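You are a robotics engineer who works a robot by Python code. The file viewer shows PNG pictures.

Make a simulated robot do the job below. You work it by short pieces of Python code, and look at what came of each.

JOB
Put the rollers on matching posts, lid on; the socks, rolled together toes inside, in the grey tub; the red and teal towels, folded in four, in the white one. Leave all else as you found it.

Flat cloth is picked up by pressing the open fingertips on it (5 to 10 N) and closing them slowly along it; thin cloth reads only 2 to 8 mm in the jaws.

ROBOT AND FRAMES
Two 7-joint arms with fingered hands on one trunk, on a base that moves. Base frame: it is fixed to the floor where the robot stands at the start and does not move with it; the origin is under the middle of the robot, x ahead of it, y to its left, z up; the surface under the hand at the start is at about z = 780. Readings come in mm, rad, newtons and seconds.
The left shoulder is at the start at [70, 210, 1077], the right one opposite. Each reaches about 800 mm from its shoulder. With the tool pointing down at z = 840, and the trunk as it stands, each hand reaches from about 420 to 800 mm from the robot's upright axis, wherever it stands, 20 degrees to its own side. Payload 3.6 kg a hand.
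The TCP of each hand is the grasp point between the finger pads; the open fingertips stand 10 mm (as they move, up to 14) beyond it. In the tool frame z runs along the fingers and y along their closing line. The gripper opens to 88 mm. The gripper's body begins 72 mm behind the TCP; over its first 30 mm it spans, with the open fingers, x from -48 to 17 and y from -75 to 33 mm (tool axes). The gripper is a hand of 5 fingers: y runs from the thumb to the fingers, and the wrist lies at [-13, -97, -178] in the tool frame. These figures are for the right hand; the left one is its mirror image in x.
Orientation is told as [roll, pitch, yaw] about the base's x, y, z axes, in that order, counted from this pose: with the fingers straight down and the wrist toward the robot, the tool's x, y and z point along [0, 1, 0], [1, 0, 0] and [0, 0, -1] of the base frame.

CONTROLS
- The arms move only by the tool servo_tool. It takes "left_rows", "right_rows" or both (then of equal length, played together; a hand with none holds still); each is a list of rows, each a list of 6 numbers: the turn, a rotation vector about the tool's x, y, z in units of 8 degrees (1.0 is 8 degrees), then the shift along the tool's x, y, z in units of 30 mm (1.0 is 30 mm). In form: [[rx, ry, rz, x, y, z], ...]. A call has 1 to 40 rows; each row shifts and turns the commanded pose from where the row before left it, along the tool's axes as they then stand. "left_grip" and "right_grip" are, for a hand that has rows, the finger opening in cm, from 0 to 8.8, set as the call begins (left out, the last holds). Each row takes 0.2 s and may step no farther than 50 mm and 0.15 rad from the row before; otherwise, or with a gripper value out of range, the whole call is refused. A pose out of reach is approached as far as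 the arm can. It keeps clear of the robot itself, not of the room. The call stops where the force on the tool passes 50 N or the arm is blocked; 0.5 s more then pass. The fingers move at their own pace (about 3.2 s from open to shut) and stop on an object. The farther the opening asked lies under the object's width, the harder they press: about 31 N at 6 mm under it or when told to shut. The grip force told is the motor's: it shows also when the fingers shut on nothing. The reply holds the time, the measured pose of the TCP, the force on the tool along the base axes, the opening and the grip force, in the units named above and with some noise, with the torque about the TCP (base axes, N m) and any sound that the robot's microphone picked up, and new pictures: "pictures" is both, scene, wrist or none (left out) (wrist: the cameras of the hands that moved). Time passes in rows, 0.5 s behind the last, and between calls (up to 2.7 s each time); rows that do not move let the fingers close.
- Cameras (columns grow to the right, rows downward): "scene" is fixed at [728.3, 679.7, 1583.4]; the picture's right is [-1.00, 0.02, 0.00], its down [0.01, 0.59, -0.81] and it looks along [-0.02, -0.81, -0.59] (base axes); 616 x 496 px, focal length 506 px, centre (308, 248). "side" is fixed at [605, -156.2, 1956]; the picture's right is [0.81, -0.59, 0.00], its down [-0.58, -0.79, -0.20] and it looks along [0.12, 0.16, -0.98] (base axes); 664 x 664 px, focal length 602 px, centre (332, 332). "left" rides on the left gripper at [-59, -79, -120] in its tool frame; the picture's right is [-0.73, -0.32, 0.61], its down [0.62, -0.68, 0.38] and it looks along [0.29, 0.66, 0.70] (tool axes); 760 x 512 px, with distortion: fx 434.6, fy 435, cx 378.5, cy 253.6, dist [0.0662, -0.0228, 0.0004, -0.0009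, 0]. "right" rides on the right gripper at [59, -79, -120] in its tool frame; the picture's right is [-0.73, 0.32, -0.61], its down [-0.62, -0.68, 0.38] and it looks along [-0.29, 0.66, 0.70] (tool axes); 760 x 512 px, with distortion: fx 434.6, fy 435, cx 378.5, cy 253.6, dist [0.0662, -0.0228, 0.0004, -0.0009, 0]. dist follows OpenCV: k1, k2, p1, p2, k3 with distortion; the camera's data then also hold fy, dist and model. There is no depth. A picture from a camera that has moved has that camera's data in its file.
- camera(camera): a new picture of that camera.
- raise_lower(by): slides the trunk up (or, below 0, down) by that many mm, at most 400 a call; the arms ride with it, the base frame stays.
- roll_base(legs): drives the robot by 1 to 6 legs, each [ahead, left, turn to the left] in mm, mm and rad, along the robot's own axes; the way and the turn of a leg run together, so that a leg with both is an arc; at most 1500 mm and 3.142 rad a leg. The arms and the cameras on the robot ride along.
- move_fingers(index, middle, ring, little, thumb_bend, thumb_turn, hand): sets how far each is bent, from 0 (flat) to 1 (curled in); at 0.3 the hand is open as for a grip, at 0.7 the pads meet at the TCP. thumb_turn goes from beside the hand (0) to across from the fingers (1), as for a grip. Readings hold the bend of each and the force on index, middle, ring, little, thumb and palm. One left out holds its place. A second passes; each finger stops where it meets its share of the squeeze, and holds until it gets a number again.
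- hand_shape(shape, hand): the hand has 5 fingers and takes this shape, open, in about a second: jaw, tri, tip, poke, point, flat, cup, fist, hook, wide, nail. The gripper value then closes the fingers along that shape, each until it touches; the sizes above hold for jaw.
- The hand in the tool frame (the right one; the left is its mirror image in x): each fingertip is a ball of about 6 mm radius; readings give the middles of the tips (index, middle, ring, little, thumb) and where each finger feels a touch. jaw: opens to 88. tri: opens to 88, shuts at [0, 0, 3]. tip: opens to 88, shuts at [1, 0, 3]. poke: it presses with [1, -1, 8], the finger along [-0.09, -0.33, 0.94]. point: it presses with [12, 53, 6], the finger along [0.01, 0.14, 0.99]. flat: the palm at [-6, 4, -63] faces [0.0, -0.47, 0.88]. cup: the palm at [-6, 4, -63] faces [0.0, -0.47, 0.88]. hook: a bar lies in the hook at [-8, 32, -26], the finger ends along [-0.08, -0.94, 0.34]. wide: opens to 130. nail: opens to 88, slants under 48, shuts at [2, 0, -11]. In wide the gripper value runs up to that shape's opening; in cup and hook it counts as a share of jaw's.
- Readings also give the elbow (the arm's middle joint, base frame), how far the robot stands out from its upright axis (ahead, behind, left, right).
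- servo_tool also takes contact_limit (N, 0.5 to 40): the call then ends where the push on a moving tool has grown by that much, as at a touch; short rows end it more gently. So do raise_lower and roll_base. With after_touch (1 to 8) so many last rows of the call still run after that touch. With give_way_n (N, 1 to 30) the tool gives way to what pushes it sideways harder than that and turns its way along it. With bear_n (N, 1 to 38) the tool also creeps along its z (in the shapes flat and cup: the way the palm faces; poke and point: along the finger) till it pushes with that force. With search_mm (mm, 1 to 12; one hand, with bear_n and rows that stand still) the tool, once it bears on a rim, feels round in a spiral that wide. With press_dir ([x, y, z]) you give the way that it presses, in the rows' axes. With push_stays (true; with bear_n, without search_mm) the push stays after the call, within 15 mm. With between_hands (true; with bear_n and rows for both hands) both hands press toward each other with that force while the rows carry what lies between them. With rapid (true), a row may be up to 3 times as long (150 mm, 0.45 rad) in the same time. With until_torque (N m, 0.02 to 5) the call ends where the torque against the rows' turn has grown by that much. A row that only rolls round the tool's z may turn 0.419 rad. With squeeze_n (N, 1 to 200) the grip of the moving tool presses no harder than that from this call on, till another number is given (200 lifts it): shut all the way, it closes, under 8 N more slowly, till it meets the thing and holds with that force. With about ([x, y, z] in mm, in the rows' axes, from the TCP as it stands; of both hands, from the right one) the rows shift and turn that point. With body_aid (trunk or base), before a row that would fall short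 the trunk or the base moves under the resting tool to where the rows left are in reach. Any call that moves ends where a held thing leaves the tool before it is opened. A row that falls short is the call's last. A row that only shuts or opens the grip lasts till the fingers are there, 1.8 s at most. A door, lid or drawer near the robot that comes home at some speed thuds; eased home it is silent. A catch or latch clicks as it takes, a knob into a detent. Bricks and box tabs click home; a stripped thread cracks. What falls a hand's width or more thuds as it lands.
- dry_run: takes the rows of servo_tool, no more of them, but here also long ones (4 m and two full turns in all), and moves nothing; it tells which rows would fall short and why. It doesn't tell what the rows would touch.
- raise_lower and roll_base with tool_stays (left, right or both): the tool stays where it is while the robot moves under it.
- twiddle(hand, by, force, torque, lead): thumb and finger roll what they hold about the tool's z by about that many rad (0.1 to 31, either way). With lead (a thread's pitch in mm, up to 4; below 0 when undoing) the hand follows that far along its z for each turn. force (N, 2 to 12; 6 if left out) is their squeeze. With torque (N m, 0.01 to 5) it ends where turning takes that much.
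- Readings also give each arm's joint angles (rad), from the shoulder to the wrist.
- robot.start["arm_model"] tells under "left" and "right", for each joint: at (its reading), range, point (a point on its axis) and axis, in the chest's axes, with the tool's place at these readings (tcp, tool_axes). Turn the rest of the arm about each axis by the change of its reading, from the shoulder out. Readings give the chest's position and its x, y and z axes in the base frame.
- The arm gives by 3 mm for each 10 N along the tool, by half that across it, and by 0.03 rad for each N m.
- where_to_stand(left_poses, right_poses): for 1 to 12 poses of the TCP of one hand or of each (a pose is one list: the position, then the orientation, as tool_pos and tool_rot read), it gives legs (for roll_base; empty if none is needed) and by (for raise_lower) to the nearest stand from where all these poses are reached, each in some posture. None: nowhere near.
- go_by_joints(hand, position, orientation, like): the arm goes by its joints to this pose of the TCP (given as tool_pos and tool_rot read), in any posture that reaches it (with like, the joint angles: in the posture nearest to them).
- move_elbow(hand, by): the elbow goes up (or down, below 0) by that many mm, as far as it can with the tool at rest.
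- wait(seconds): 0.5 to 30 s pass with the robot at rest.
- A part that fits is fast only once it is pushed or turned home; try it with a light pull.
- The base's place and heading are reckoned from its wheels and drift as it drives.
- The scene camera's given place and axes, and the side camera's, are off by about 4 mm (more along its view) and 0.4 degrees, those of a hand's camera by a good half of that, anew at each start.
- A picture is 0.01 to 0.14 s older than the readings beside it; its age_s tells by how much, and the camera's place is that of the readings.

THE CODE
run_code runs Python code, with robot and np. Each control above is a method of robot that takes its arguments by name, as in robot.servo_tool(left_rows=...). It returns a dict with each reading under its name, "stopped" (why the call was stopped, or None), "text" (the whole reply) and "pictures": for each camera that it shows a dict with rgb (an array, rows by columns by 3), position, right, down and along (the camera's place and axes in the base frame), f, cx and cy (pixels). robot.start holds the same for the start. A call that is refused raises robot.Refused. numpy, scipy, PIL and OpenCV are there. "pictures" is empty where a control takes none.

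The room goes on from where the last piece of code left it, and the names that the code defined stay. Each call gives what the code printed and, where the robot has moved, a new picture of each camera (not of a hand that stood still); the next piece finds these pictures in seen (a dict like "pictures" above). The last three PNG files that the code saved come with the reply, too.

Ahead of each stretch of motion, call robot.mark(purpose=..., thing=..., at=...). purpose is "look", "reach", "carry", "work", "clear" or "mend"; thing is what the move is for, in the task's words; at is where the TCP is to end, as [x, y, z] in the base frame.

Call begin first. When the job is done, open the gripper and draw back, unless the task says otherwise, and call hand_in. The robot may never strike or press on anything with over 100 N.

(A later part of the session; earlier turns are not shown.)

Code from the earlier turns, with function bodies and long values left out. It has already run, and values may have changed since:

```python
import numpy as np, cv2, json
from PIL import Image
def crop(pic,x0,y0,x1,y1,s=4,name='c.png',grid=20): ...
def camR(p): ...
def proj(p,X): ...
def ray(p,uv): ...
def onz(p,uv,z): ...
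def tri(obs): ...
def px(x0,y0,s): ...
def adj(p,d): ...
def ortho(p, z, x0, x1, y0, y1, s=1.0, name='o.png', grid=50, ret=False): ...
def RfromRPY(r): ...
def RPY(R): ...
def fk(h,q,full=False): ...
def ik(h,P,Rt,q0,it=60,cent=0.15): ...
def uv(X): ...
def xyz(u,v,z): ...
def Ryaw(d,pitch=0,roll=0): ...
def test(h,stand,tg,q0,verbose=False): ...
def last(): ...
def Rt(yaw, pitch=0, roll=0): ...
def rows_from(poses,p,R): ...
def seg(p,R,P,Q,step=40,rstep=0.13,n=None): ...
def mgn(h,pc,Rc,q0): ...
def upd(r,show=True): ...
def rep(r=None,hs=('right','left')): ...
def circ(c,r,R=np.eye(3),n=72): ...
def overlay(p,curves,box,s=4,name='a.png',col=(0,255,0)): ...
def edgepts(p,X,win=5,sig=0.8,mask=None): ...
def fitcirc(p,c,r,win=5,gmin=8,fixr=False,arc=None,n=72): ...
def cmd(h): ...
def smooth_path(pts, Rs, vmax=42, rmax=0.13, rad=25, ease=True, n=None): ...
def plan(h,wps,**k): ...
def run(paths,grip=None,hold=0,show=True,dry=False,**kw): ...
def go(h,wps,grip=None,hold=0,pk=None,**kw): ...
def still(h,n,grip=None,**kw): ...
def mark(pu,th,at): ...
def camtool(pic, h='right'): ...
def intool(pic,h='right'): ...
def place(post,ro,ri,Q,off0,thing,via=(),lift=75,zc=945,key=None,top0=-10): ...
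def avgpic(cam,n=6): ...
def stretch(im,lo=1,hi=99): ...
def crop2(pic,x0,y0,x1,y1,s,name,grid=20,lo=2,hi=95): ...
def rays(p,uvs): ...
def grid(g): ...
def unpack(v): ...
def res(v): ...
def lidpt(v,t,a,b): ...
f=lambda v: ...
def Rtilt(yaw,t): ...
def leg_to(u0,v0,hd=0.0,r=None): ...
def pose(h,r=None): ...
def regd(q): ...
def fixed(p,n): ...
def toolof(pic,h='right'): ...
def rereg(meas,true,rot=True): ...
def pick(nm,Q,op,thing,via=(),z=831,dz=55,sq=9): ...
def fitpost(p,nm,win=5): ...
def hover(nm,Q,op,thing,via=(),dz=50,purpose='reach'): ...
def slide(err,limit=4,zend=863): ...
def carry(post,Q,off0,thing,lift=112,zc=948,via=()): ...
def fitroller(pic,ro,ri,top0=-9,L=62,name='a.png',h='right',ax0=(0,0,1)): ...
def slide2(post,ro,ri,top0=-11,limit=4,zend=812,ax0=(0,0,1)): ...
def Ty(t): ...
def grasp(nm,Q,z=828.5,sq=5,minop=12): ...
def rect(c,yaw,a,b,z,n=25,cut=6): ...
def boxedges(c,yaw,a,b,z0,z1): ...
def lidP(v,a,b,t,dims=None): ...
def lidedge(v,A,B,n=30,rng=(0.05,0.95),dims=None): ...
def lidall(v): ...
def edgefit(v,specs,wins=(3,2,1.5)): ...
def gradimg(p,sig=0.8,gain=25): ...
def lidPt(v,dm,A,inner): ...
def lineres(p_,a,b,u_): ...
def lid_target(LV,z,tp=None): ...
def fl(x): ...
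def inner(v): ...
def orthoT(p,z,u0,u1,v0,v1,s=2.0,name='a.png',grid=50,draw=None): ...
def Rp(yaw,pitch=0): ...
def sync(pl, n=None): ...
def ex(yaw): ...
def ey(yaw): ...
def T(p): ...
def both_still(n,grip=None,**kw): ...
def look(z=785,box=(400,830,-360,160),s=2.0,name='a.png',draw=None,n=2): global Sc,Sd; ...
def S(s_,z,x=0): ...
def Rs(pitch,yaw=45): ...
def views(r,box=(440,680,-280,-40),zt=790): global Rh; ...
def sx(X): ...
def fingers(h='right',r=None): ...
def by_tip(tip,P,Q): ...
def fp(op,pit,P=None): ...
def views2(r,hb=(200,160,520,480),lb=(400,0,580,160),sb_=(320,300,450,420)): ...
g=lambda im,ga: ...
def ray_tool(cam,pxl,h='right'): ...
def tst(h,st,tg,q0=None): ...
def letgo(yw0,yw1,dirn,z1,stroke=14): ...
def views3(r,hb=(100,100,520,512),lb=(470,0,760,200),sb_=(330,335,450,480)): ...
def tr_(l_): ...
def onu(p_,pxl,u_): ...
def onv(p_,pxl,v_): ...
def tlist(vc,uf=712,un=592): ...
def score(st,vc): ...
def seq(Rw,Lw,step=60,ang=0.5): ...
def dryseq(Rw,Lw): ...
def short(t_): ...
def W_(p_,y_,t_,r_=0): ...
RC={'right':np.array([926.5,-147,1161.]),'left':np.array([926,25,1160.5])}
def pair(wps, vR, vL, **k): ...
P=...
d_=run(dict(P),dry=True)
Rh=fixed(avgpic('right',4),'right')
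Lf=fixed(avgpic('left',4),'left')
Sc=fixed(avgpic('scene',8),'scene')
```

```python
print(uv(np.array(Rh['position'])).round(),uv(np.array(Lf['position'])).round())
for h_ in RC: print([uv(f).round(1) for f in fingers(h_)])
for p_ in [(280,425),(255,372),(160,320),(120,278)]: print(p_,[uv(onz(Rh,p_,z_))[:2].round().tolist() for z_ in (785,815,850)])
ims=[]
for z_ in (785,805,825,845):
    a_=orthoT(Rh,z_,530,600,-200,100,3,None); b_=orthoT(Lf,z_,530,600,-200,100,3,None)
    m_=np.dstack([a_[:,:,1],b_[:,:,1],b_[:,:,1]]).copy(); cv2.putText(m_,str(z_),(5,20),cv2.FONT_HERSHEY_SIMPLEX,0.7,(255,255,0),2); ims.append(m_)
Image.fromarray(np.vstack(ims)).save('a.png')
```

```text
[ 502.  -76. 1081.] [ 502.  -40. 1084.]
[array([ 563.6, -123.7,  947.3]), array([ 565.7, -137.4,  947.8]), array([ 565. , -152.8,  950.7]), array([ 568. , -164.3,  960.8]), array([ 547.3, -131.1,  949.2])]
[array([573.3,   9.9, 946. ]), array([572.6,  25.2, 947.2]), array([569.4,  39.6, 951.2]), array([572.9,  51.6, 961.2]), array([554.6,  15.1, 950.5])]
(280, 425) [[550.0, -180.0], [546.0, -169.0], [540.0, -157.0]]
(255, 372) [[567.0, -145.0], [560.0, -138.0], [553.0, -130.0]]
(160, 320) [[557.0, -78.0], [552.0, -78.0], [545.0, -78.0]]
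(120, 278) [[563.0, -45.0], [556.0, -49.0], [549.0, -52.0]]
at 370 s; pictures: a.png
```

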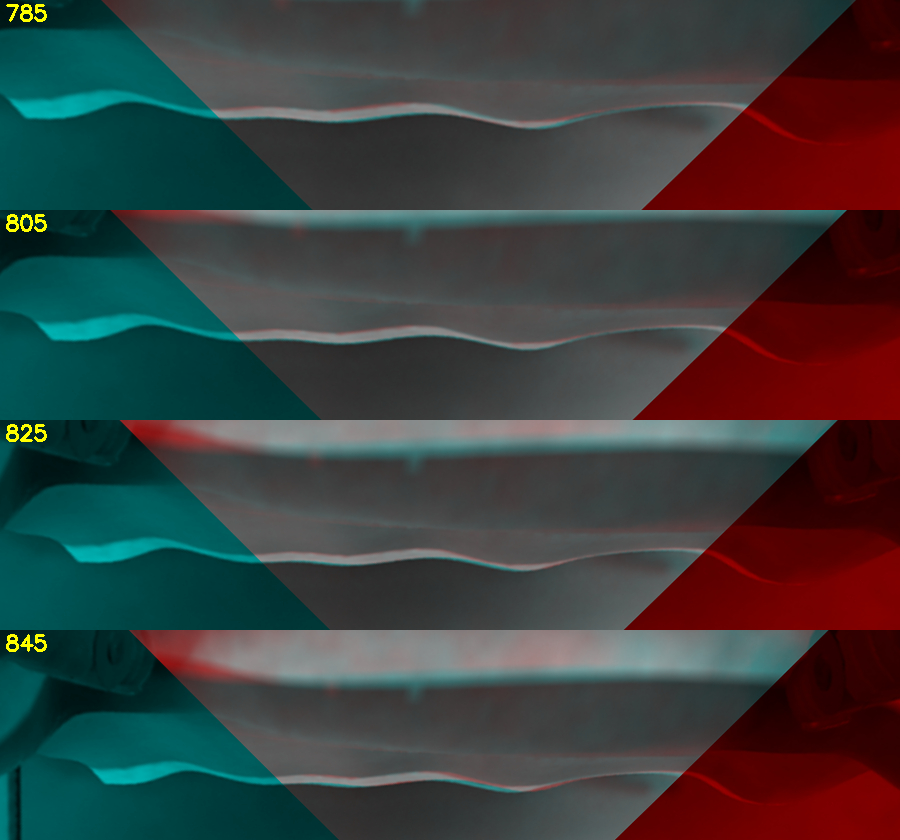

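```python
def hemcurve(cam,z_,v0,v1):
    a_=orthoT(cam,z_,530,585,v0,v1,4,None).astype(float); red=a_[:,:,0]-a_[:,:,2]*0.8
    out=[]
    for c_ in range(red.shape[1]):
        col=a_[:,c_,0]; col=np.convolve(col,[1/4,1/2,1/4],'same'); g_=-(np.diff(col))[10:-10]; k_=int(np.argmax(g_))
        w_=np.clip(g_[max(0,k_-3):k_+4],0,None); out.append(585-(10+max(0,k_-3)+(w_*np.arange(len(w_))).sum()/w_.sum())/4)
    return np.array(out)
for v0,v1 in [(-122,-50),(-70,15)]:
    res=[]
    for z_ in range(770,880,10):
        d_=hemcurve(Rh,z_,v0,v1)-hemcurve(Lf,z_,v0,v1); d_=d_[np.abs(d_-np.median(d_))<3]
        x_=np.linspace(-1,1,len(d_)); d_=d_-np.polyval(np.polyfit(x_,d_,1),x_)
        res.append((z_,round(float(d_.std()),3)))
    print((v0,v1),res)
```

```text
(-122, -50) [(770, 0.54), (780, 0.401), (790, 0.263), (800, 0.128), (810, 0.091), (820, 0.218), (830, 0.359), (840, 0.509), (850, 0.656), (860, 1.13), (870, 1.173)]
(-70, 15) [(770, 0.512), (780, 0.367), (790, 0.228), (800, 0.095), (810, 0.067), (820, 0.188), (830, 0.481), (840, 0.583), (850, 0.684), (860, 0.835), (870, 0.932)]
at 370 s; pictures: none, as the robot has not moved
```

```python
wp=[(540,932,12),(600,913,14),(660,873,19),(699,828,24),(712,804,25)]
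P=sync({'right':([W_((u_,-131,z_),4,p_) for u_,z_,p_ in wp],dict(vmax=12,rad=12)),'left':([W_((u_+2,17,z_),-4,p_) for u_,z_,p_ in wp],dict(vmax=12,rad=12))})
d_=run(dict(P),dry=True); print(len(P['left']),short(d_))
if d_.startswith('every'):
    mark('mend','re-lay the red towel with even hems',T((712,-131,804)))
    r=run(P,pictures='both')
    _=look(785,(480,830,-260,140),2.5,'a.png',n=3)
    Sc=fixed(avgpic('scene',6),'scene'); crop2(Sc,260,310,440,496,6,'c.png',20,1,99)
```

```text
22 every row is in reach
  err right [-0.2 -0.2 -0.7] [ 0.1 -0.  -0.1] rows 22
  err left [ 0.3  0.1 -0.3] [ 0.1 -0.1 -0.2] rows 22
t 375.2 stopped None
  right uv [ 711.8 -131.1  803.3] rpyT [ 0.1 24.9  3.9] F [0.2, 2.0, 0.3] open 0.0 gf 7.6 ff [0.0, 0.0, 0.0, 0.0, 0.1, 0.1]
  left uv [714.3  17.1 803.7] rpyT [ 0.1 24.9 -4.1] F [0.0, -1.6, 1.5] open 5.3 gf 7.7 ff [0.0, 0.1, 0.0, 0.0, 0.0, 0.0]
  >> ["left joints allow a turn about the tool's z of: [1.396, -0.698]", "right joints allow a turn about the tool's z of: [0.698, -1.396]"]
at 375 s; pictures: scene, right, left, side, a.png, c.png
```

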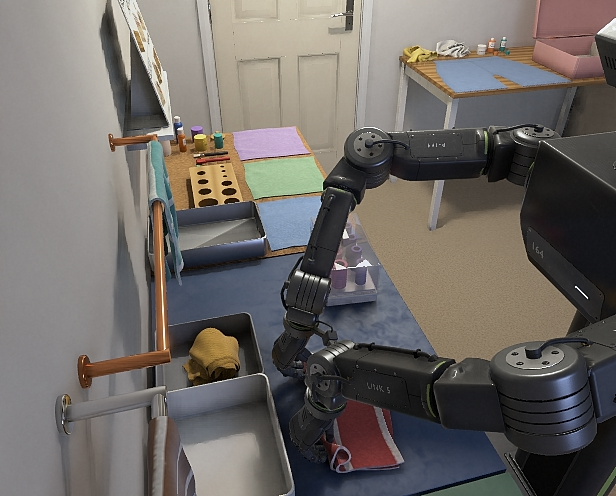

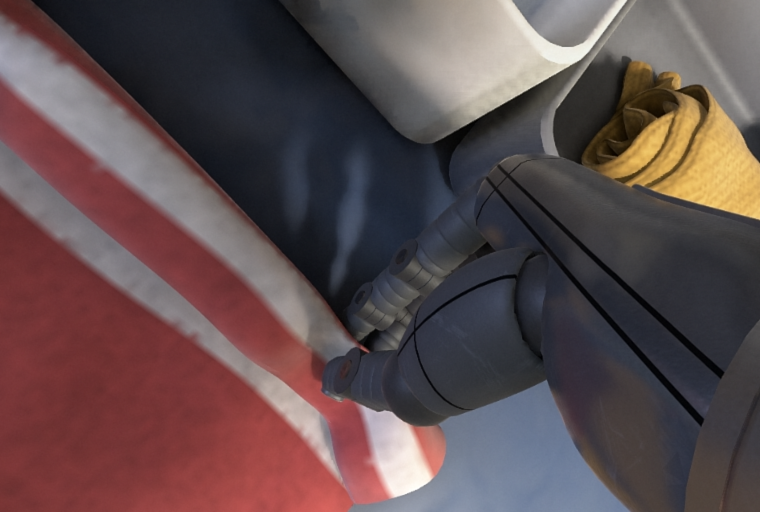

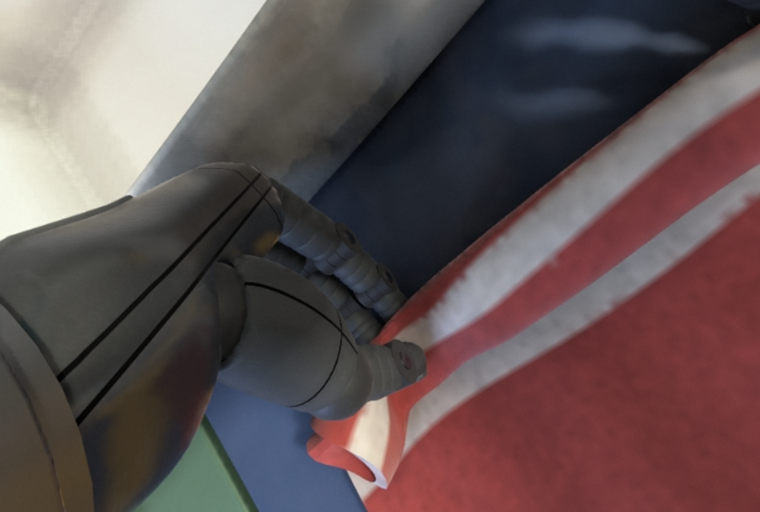

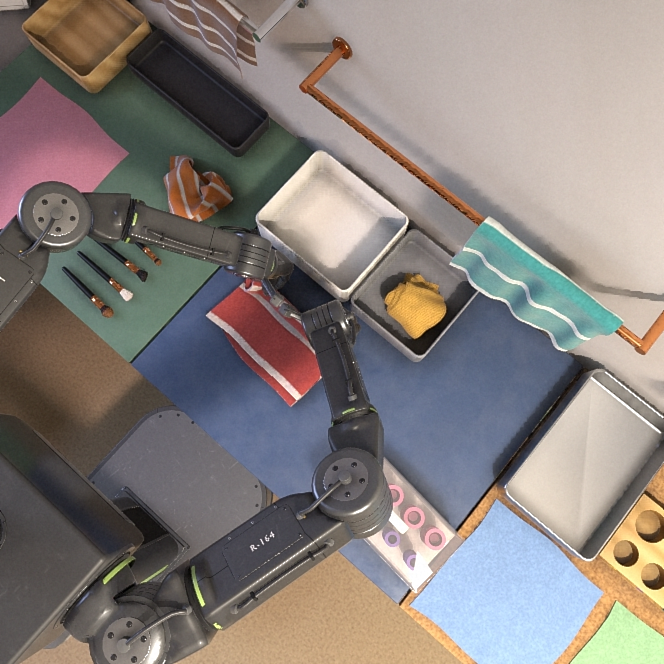

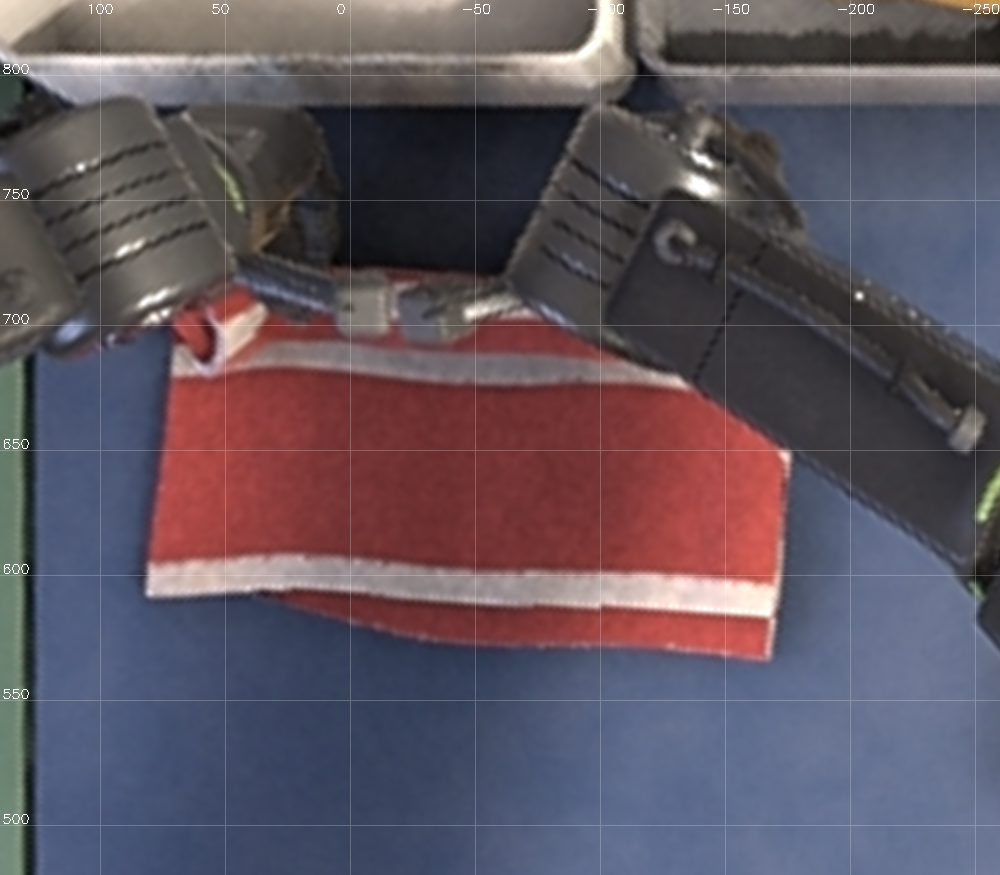

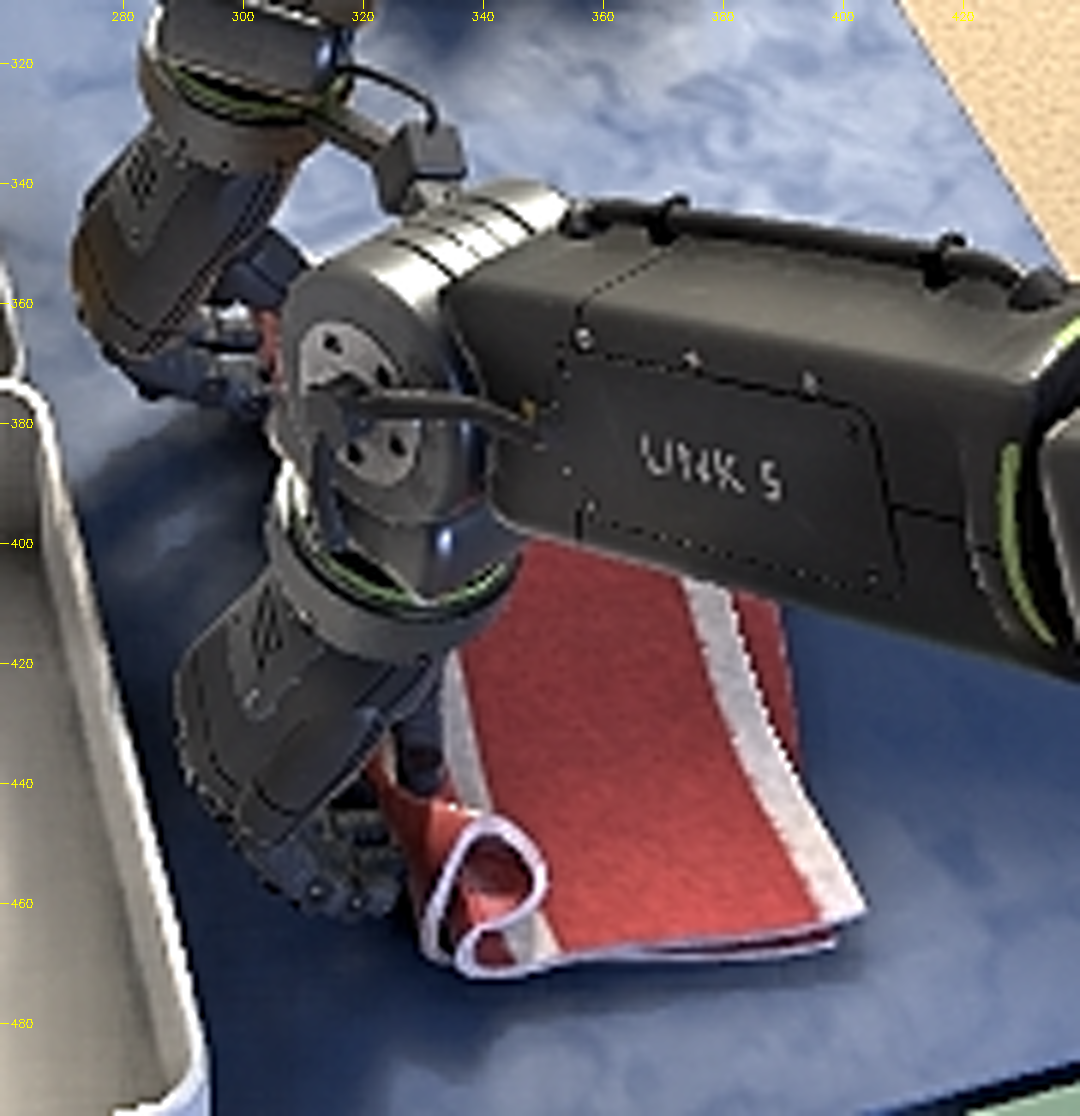

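```python
wp=[(716,810,20),(726,820,10),(737,832,-3),(741,846,-15)]
P=sync({'right':([W_((u_,-133,z_),4,p_) for u_,z_,p_ in wp],dict(vmax=6,rmax=0.09,rad=5)),'left':([W_((u_+1,19,z_),-4,p_) for u_,z_,p_ in wp],dict(vmax=6,rmax=0.09,rad=5))})
d_=run(dict(P),dry=True); print(len(P['left']),short(d_))
if d_.startswith('every'):
    mark('clear','the red towel, folded in half',T((741,-133,846)))
    r=run(P,grip=20,pictures='both')
    _=look(785,(480,830,-260,140),2.5,'a.png',n=3)
    Sc=fixed(avgpic('scene',6),'scene'); crop2(Sc,260,310,440,496,6,'c.png',20,1,99)
```

```text
10 every row is in reach
  err right [ 0.  -0.8 -1.1] [ 0.  -0.  -0.2] rows 10
  err left [ 0.4  0.4 -0.5] [ 0.1 -0.1 -0.1] rows 10
t 377.7 stopped None
  right uv [ 740.8 -133.8  844.9] rpyT [  0.  -15.    3.8] F [-0.5, -0.3, -0.1] open 22.1 gf 0.2 ff [0.1, 0.1, 0.0, 0.0, 0.1, 0.0]
  left uv [742.5  19.3 845.5] rpyT [  0.1 -15.1  -4.1] F [-0.6, -0.5, -0.6] open 20.5 gf 0.1 ff [0.0, 0.1, 0.1, 0.0, 0.0, 0.0]
  >> ["left joints allow a turn about the tool's z of: [2.967, -2.094]", "right joints allow a turn about the tool's z of: [2.094, -3.142]"]
at 378 s; pictures: scene, right, left, side, a.png, c.png
```

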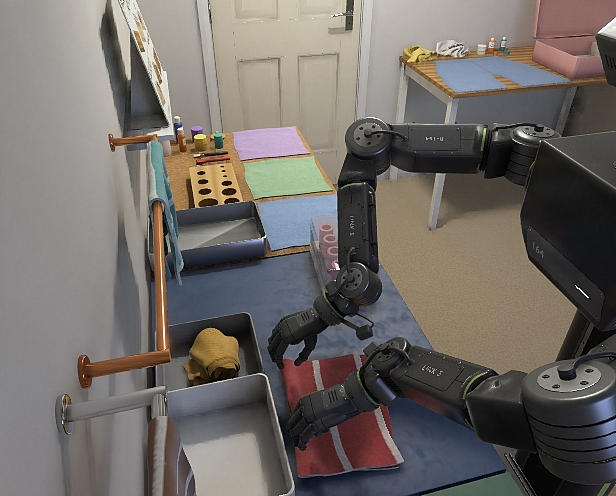

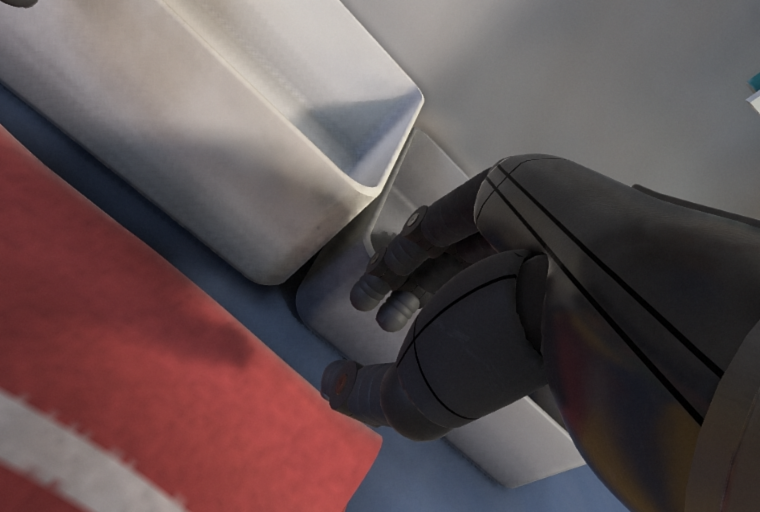

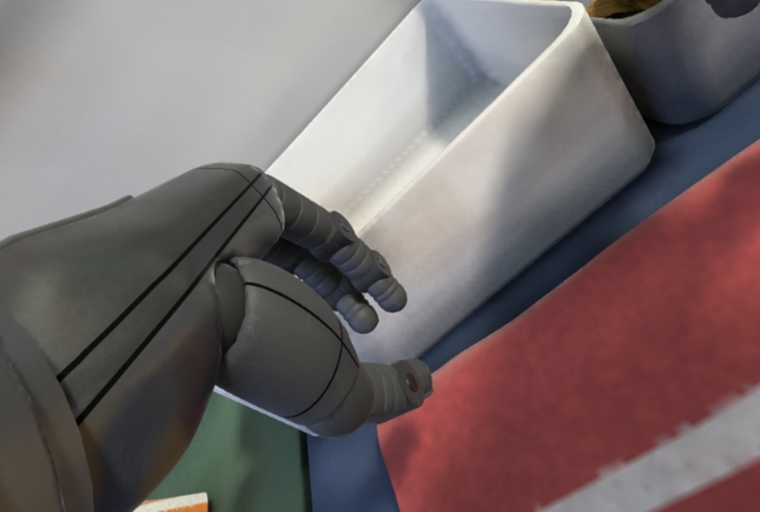

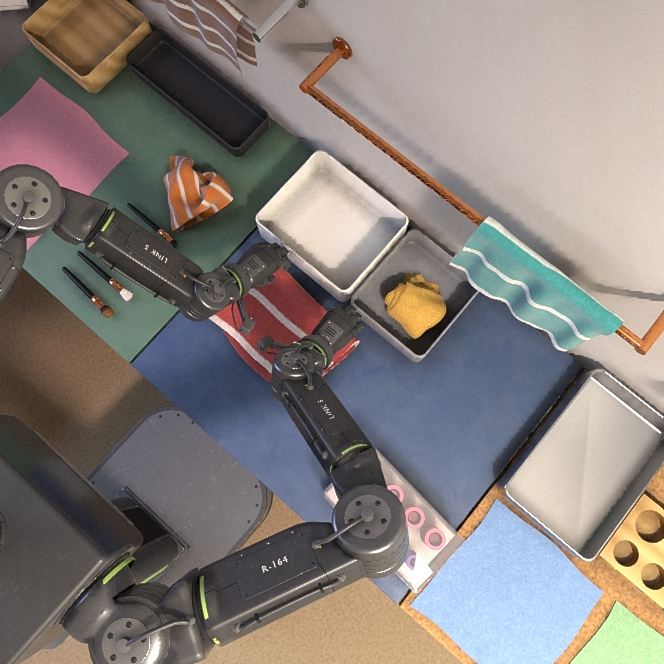

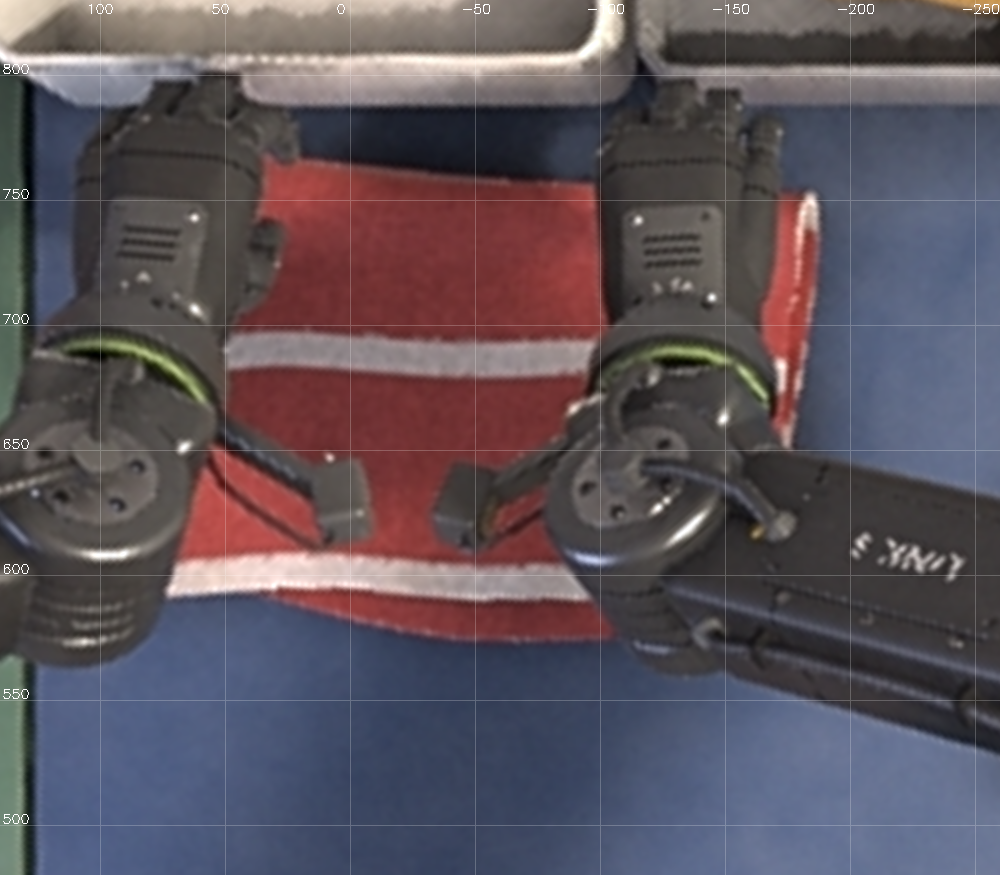

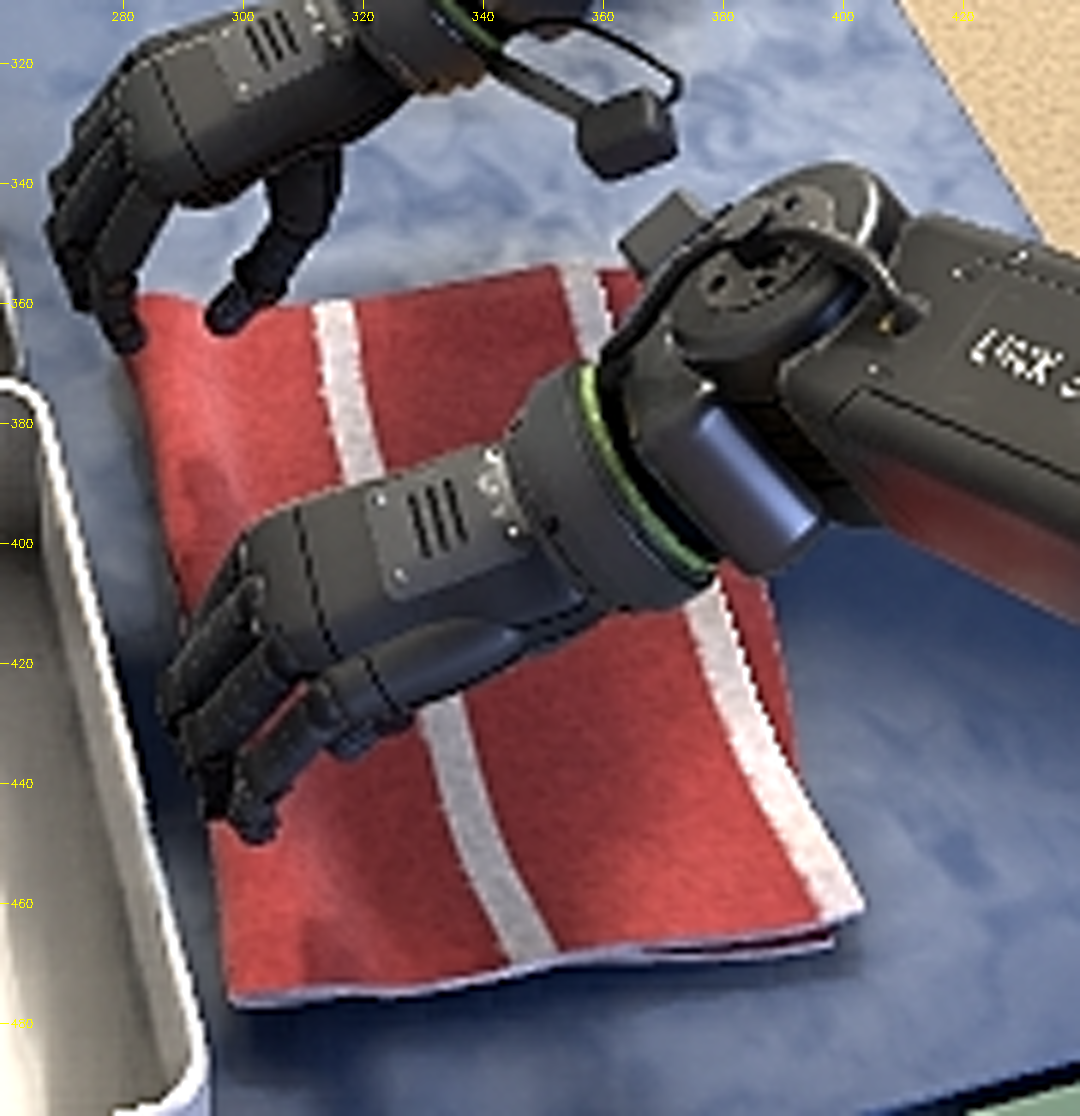

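```python
P=sync({'right':([W_((712,-110,866),22,-8),W_((703,-40,866),62,-2),W_((720,30,845),85,0),W_((722,38,815),86,0)],dict(vmax=18,rmax=0.13,rad=20)),
        'left':([W_((680,45,868),-35,-8),W_((625,58,858),-80,-2),W_((618,52,840),-94,0),W_((618,50,815),-94,0)],dict(vmax=18,rmax=0.13,rad=20))})
d_=run(dict(P),dry=True); print(len(P['left']),short(d_))
if d_.startswith('every'):
    mark('reach','the red towel\'s left edge',T((618,50,795)))
    r=run(P,grip=29,pictures='both')
    Rh=fixed(r['pictures']['right'],'right'); Lf=fixed(r['pictures']['left'],'left')
    _=orthoT(Rh,786,560,800,-60,130,4,'a.png',grid=20); _=orthoT(Lf,786,560,800,-60,130,4,'b.png',grid=20)
    _=look(785,(480,830,-260,140),2.5,'c.png',n=3)
```

```text
15 every row is in reach
  err right [ 0.2 -0.5 -1.7] [-0.   0.2 -0.4] rows 15
  err left [ 0.6  0.2 -0.9] [ 0.  -0.2  0.1] rows 15
t 383.3 stopped None
  right uv [722.1  37.4 813.3] rpyT [ 0.2  0.  85.6] F [-0.3, 0.0, 0.5] open 29.7 gf 0.0 ff [0.1, 0.1, 0.1, 0.0, 0.0, 0.0]
  left uv [618.6  50.1 814.1] rpyT [  0.2   0.  -93.9] F [-0.6, -0.3, -0.2] open 29.0 gf 0.0 ff [0.1, 0.1, 0.0, 0.0, 0.0, 0.0]
  >> ["left joints allow a turn about the tool's z of: [1.396, -1.571]", "right joints allow a turn about the tool's z of: [0.349, -0.524]"]
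at 383 s; pictures: scene, right, left, side, a.png, b.png, c.png
```

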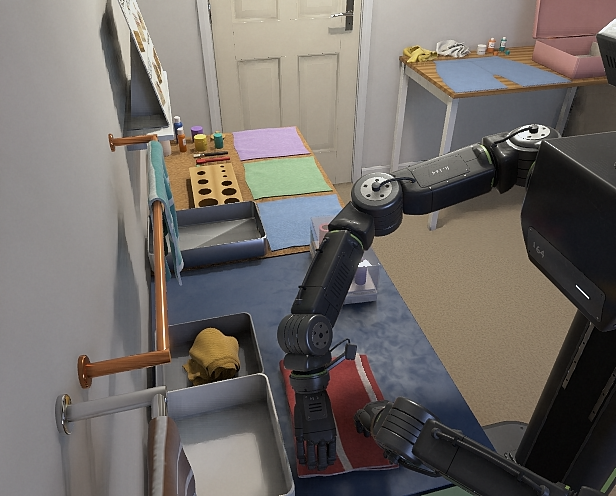

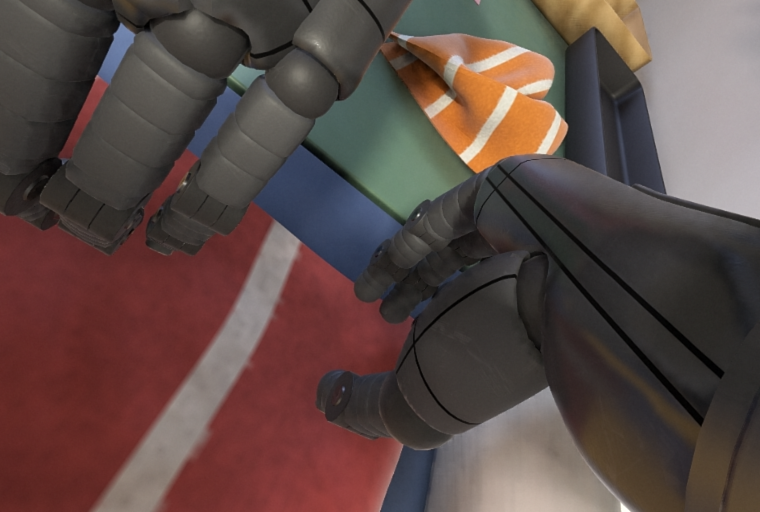

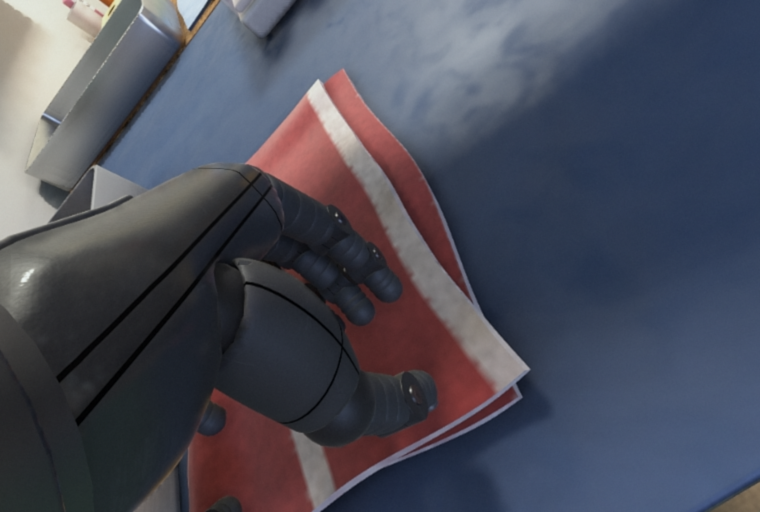

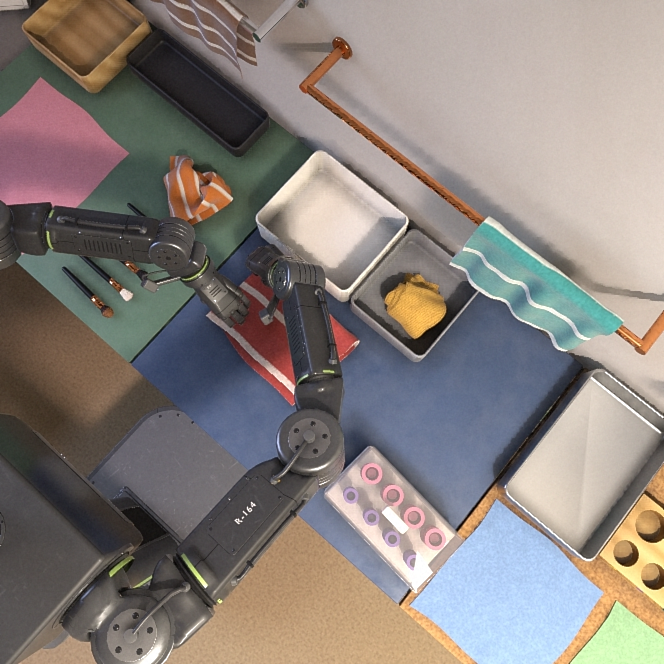

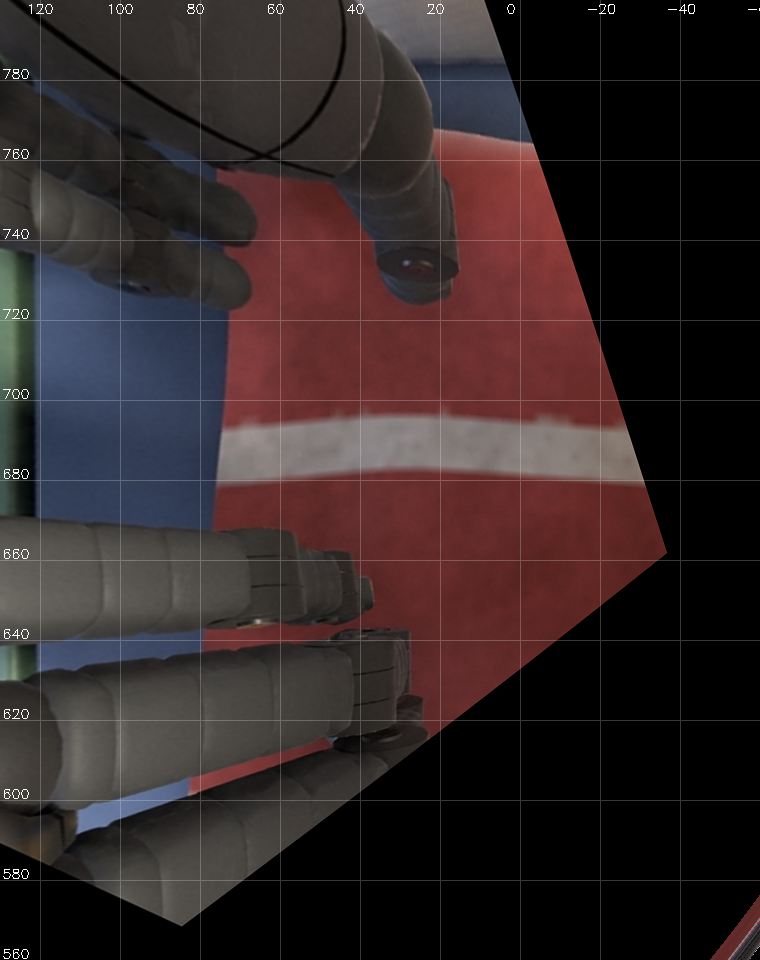

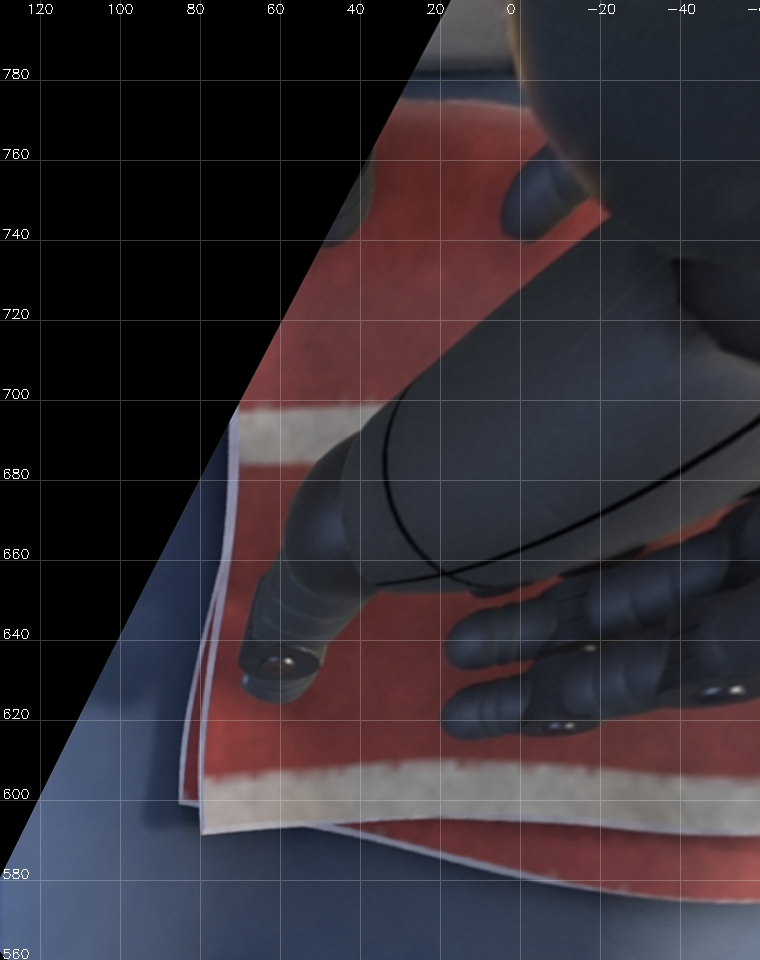

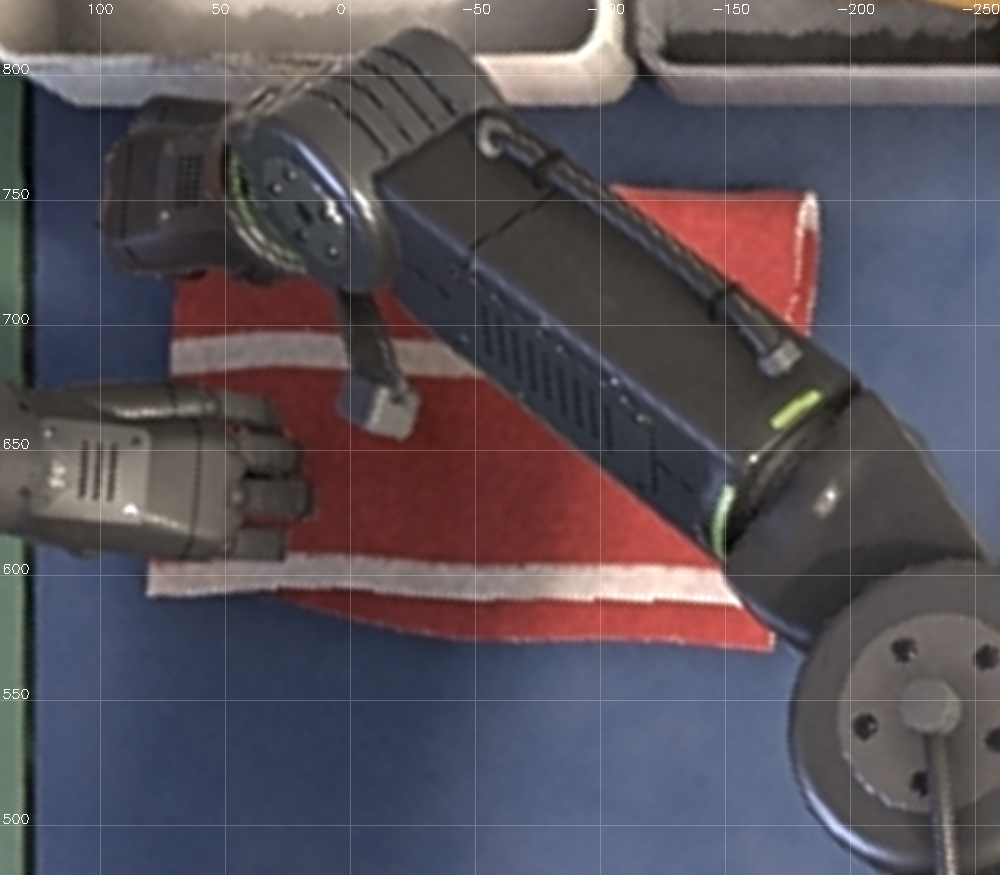

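```python
P=sync({'right':([W_((722,41,798),86,0)],dict(vmax=6)),'left':([W_((618,50,798),-94,0)],dict(vmax=6))})
r=run(P,show=False)
r=both_still(6,bear_n=6)
for h_ in RC: print([uv(f).round(1) for f in fingers(h_)])
P={h_:[(cmd(h_)[0]+T(ey(-94))*min(10,1.8*(i_+1)),cmd(h_)[1]) for i_ in range(9)] for h_ in RC}
r=run(P,grip=0,bear_n=6,squeeze_n=7.5,pictures='both')
for h_ in RC: print([uv(f).round(1) for f in fingers(h_)])
Sc=fixed(avgpic('scene',6),'scene'); crop2(Sc,270,380,430,496,7,'c.png',20,1,99)
```

```text
err left [ 0.2  0.4 -2.4] [ 0.  -0.3  0.1] rows 6
  err right [ 0.3 -0.7 -2.7] [-0.   0.1 -0.4] rows 6
t 386.8 stopped None
  left uv [618.3  50.4 795.6] rpyT [  0.3   0.  -93.9] F [-0.4, -0.6, 5.0] open 31.4 gf 8.1 ff [0.0, 0.1, 0.0, 0.1, 0.1, 0.1]
  right uv [722.1  40.3 795.3] rpyT [ 0.1  0.  85.6] F [-1.1, -0.4, 4.0] open 31.4 gf 2.4 ff [0.1, 0.0, 0.0, 0.0, 0.0, 0.0]
  >> ["left joints allow a turn about the tool's z of: [1.396, -1.571]", "right joints allow a turn about the tool's z of: [0.349, -0.349]"]
[array([717.8,  60.7, 792. ]), array([733.9,  59.3, 792.4]), array([746.4,  59.5, 794.9]), array([759.8,  59.5, 805.1]), array([720.5,  18.4, 793.1])]
[array([611.7,  29.7, 792.8]), array([625.6,  28.4, 793. ]), array([640.5,  28.5, 795.9]), array([652.9,  27.2, 806.1]), array([620.2,  71. , 794.1])]
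  err right [-0.2  1.7 -1.2] [0.2 0.  0.1] rows 9
  err left [ 0.4  0.6 -0.2] [0. 0. 0.] rows 9
t 389.3 stopped None
  right uv [721.6  32.  794.1] rpyT [ 0.1 -0.2 85.6] F [-1.3, 2.3, 5.9] open 11.2 gf 7.3 ff [0.0, 0.0, 0.0, 0.0, 0.0, 0.1]
  left uv [618.1  40.9 795.4] rpyT [  0.3   0.  -93.9] F [0.3, 1.3, 7.5] open 12.9 gf 7.0 ff [0.0, 0.0, 0.0, 0.0, 0.0, 0.0]
  >> ["left joints allow a turn about the tool's z of: [1.396, -1.571]", "right joints allow a turn about the tool's z of: [0.349, -0.349]"]
[array([717.8,  43.6, 791.4]), array([732. ,  40.3, 790.4]), array([746. ,  36.5, 792.8]), array([756.9,  37. , 803.7]), array([720.3,  26.3, 792.8])]
[array([612.6,  31.2, 793.5]), array([626.3,  29.3, 793.4]), array([640.3,  32. , 795.4]), array([653.3,  30.6, 806.1]), array([618.9,  49.4, 795. ])]
at 389 s; pictures: scene, right, left, side, c.png
```

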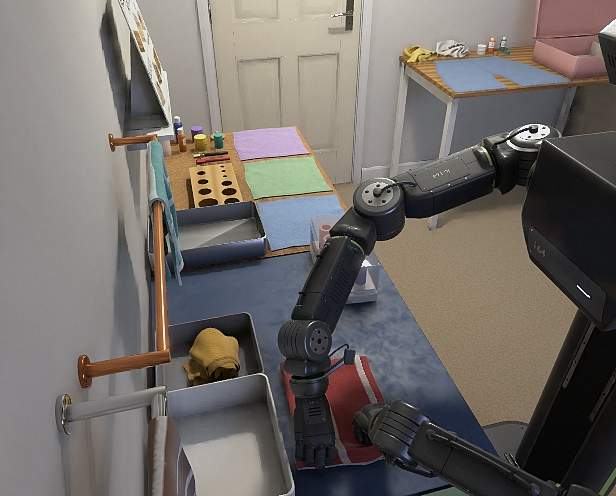

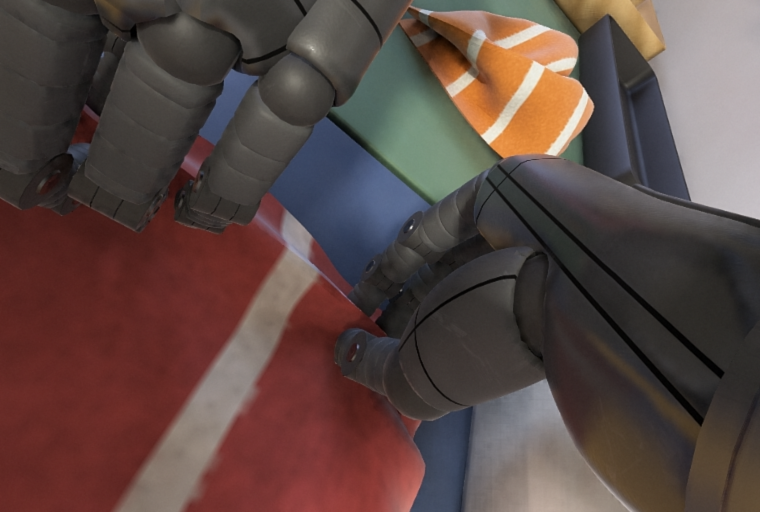

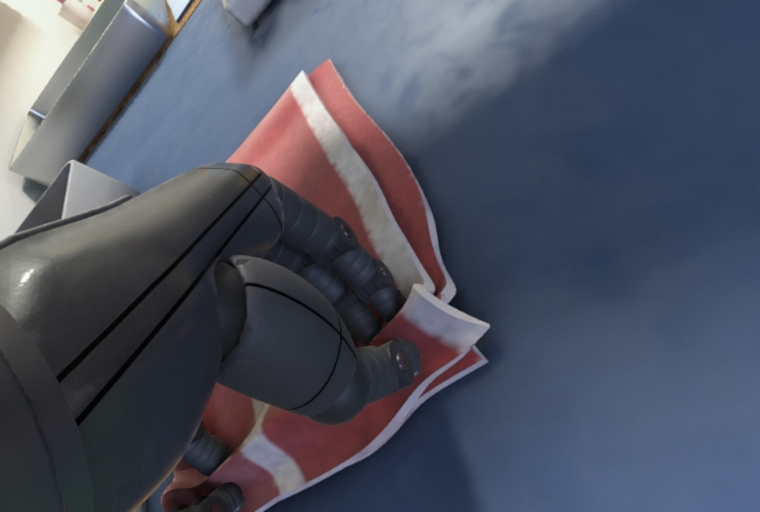

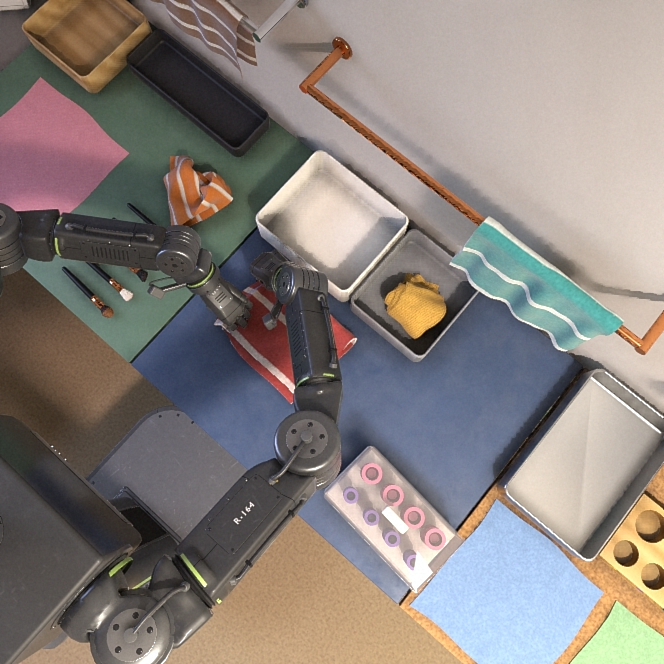

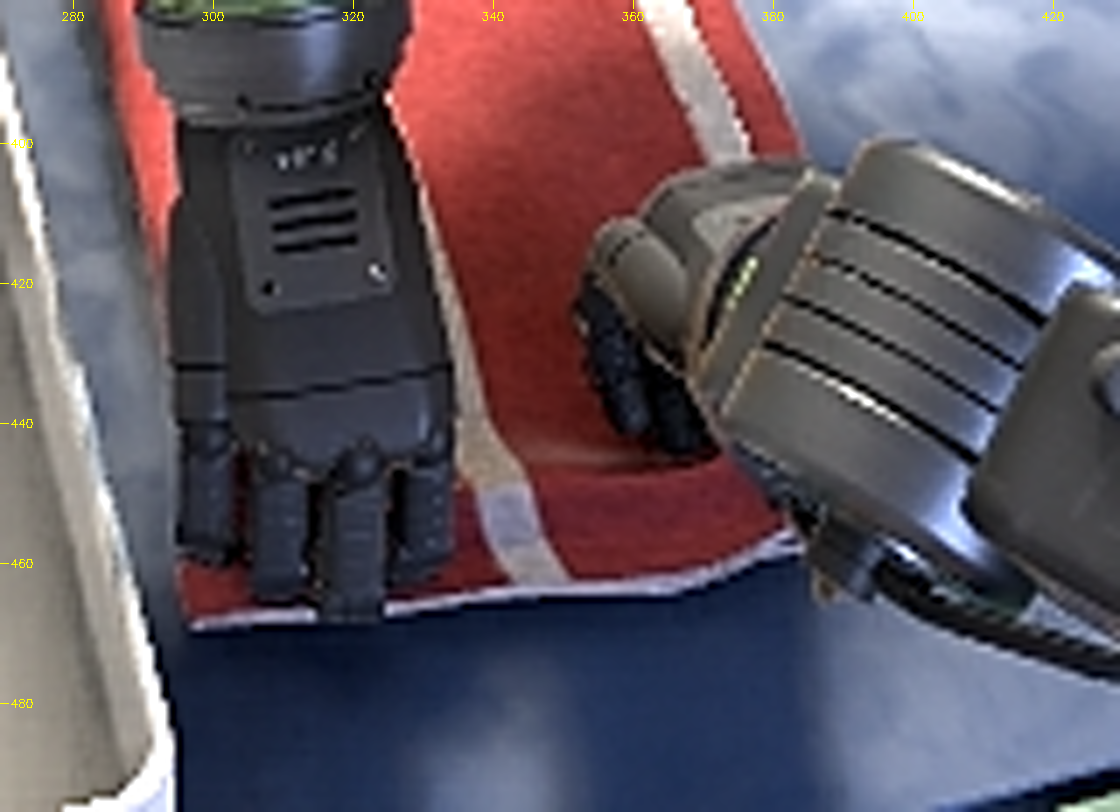

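```python
rep(last(),('left','right'))
```

```text
t 389.3 stopped None
  left uv [618.1  40.9 795.4] rpyT [  0.3   0.  -93.9] F [0.3, 1.3, 7.5] open 12.9 gf 7.0 ff [0.0, 0.0, 0.0, 0.0, 0.0, 0.0]
  right uv [721.6  32.  794.1] rpyT [ 0.1 -0.2 85.6] F [-1.3, 2.3, 5.9] open 11.2 gf 7.3 ff [0.0, 0.0, 0.0, 0.0, 0.0, 0.1]
at 389 s; pictures: none, as the robot has not moved
```

```python
look(785,(450,850,-260,180),2.0,'a.png')
Sc=fixed(avgpic('scene',2),'scene')
Image.fromarray(np.clip(Sc['rgb'],0,255).astype(np.uint8)).resize((1232,992),Image.BICUBIC).save('b.png')
L_=robot.camera(camera='left')['pictures']['left']; R_=robot.camera(camera='right')['pictures']['right']
Image.fromarray(np.vstack([L_['rgb'],R_['rgb']]).astype(np.uint8)).save('c.png')
```

```text
at 389 s; pictures: a.png, b.png, c.png
```

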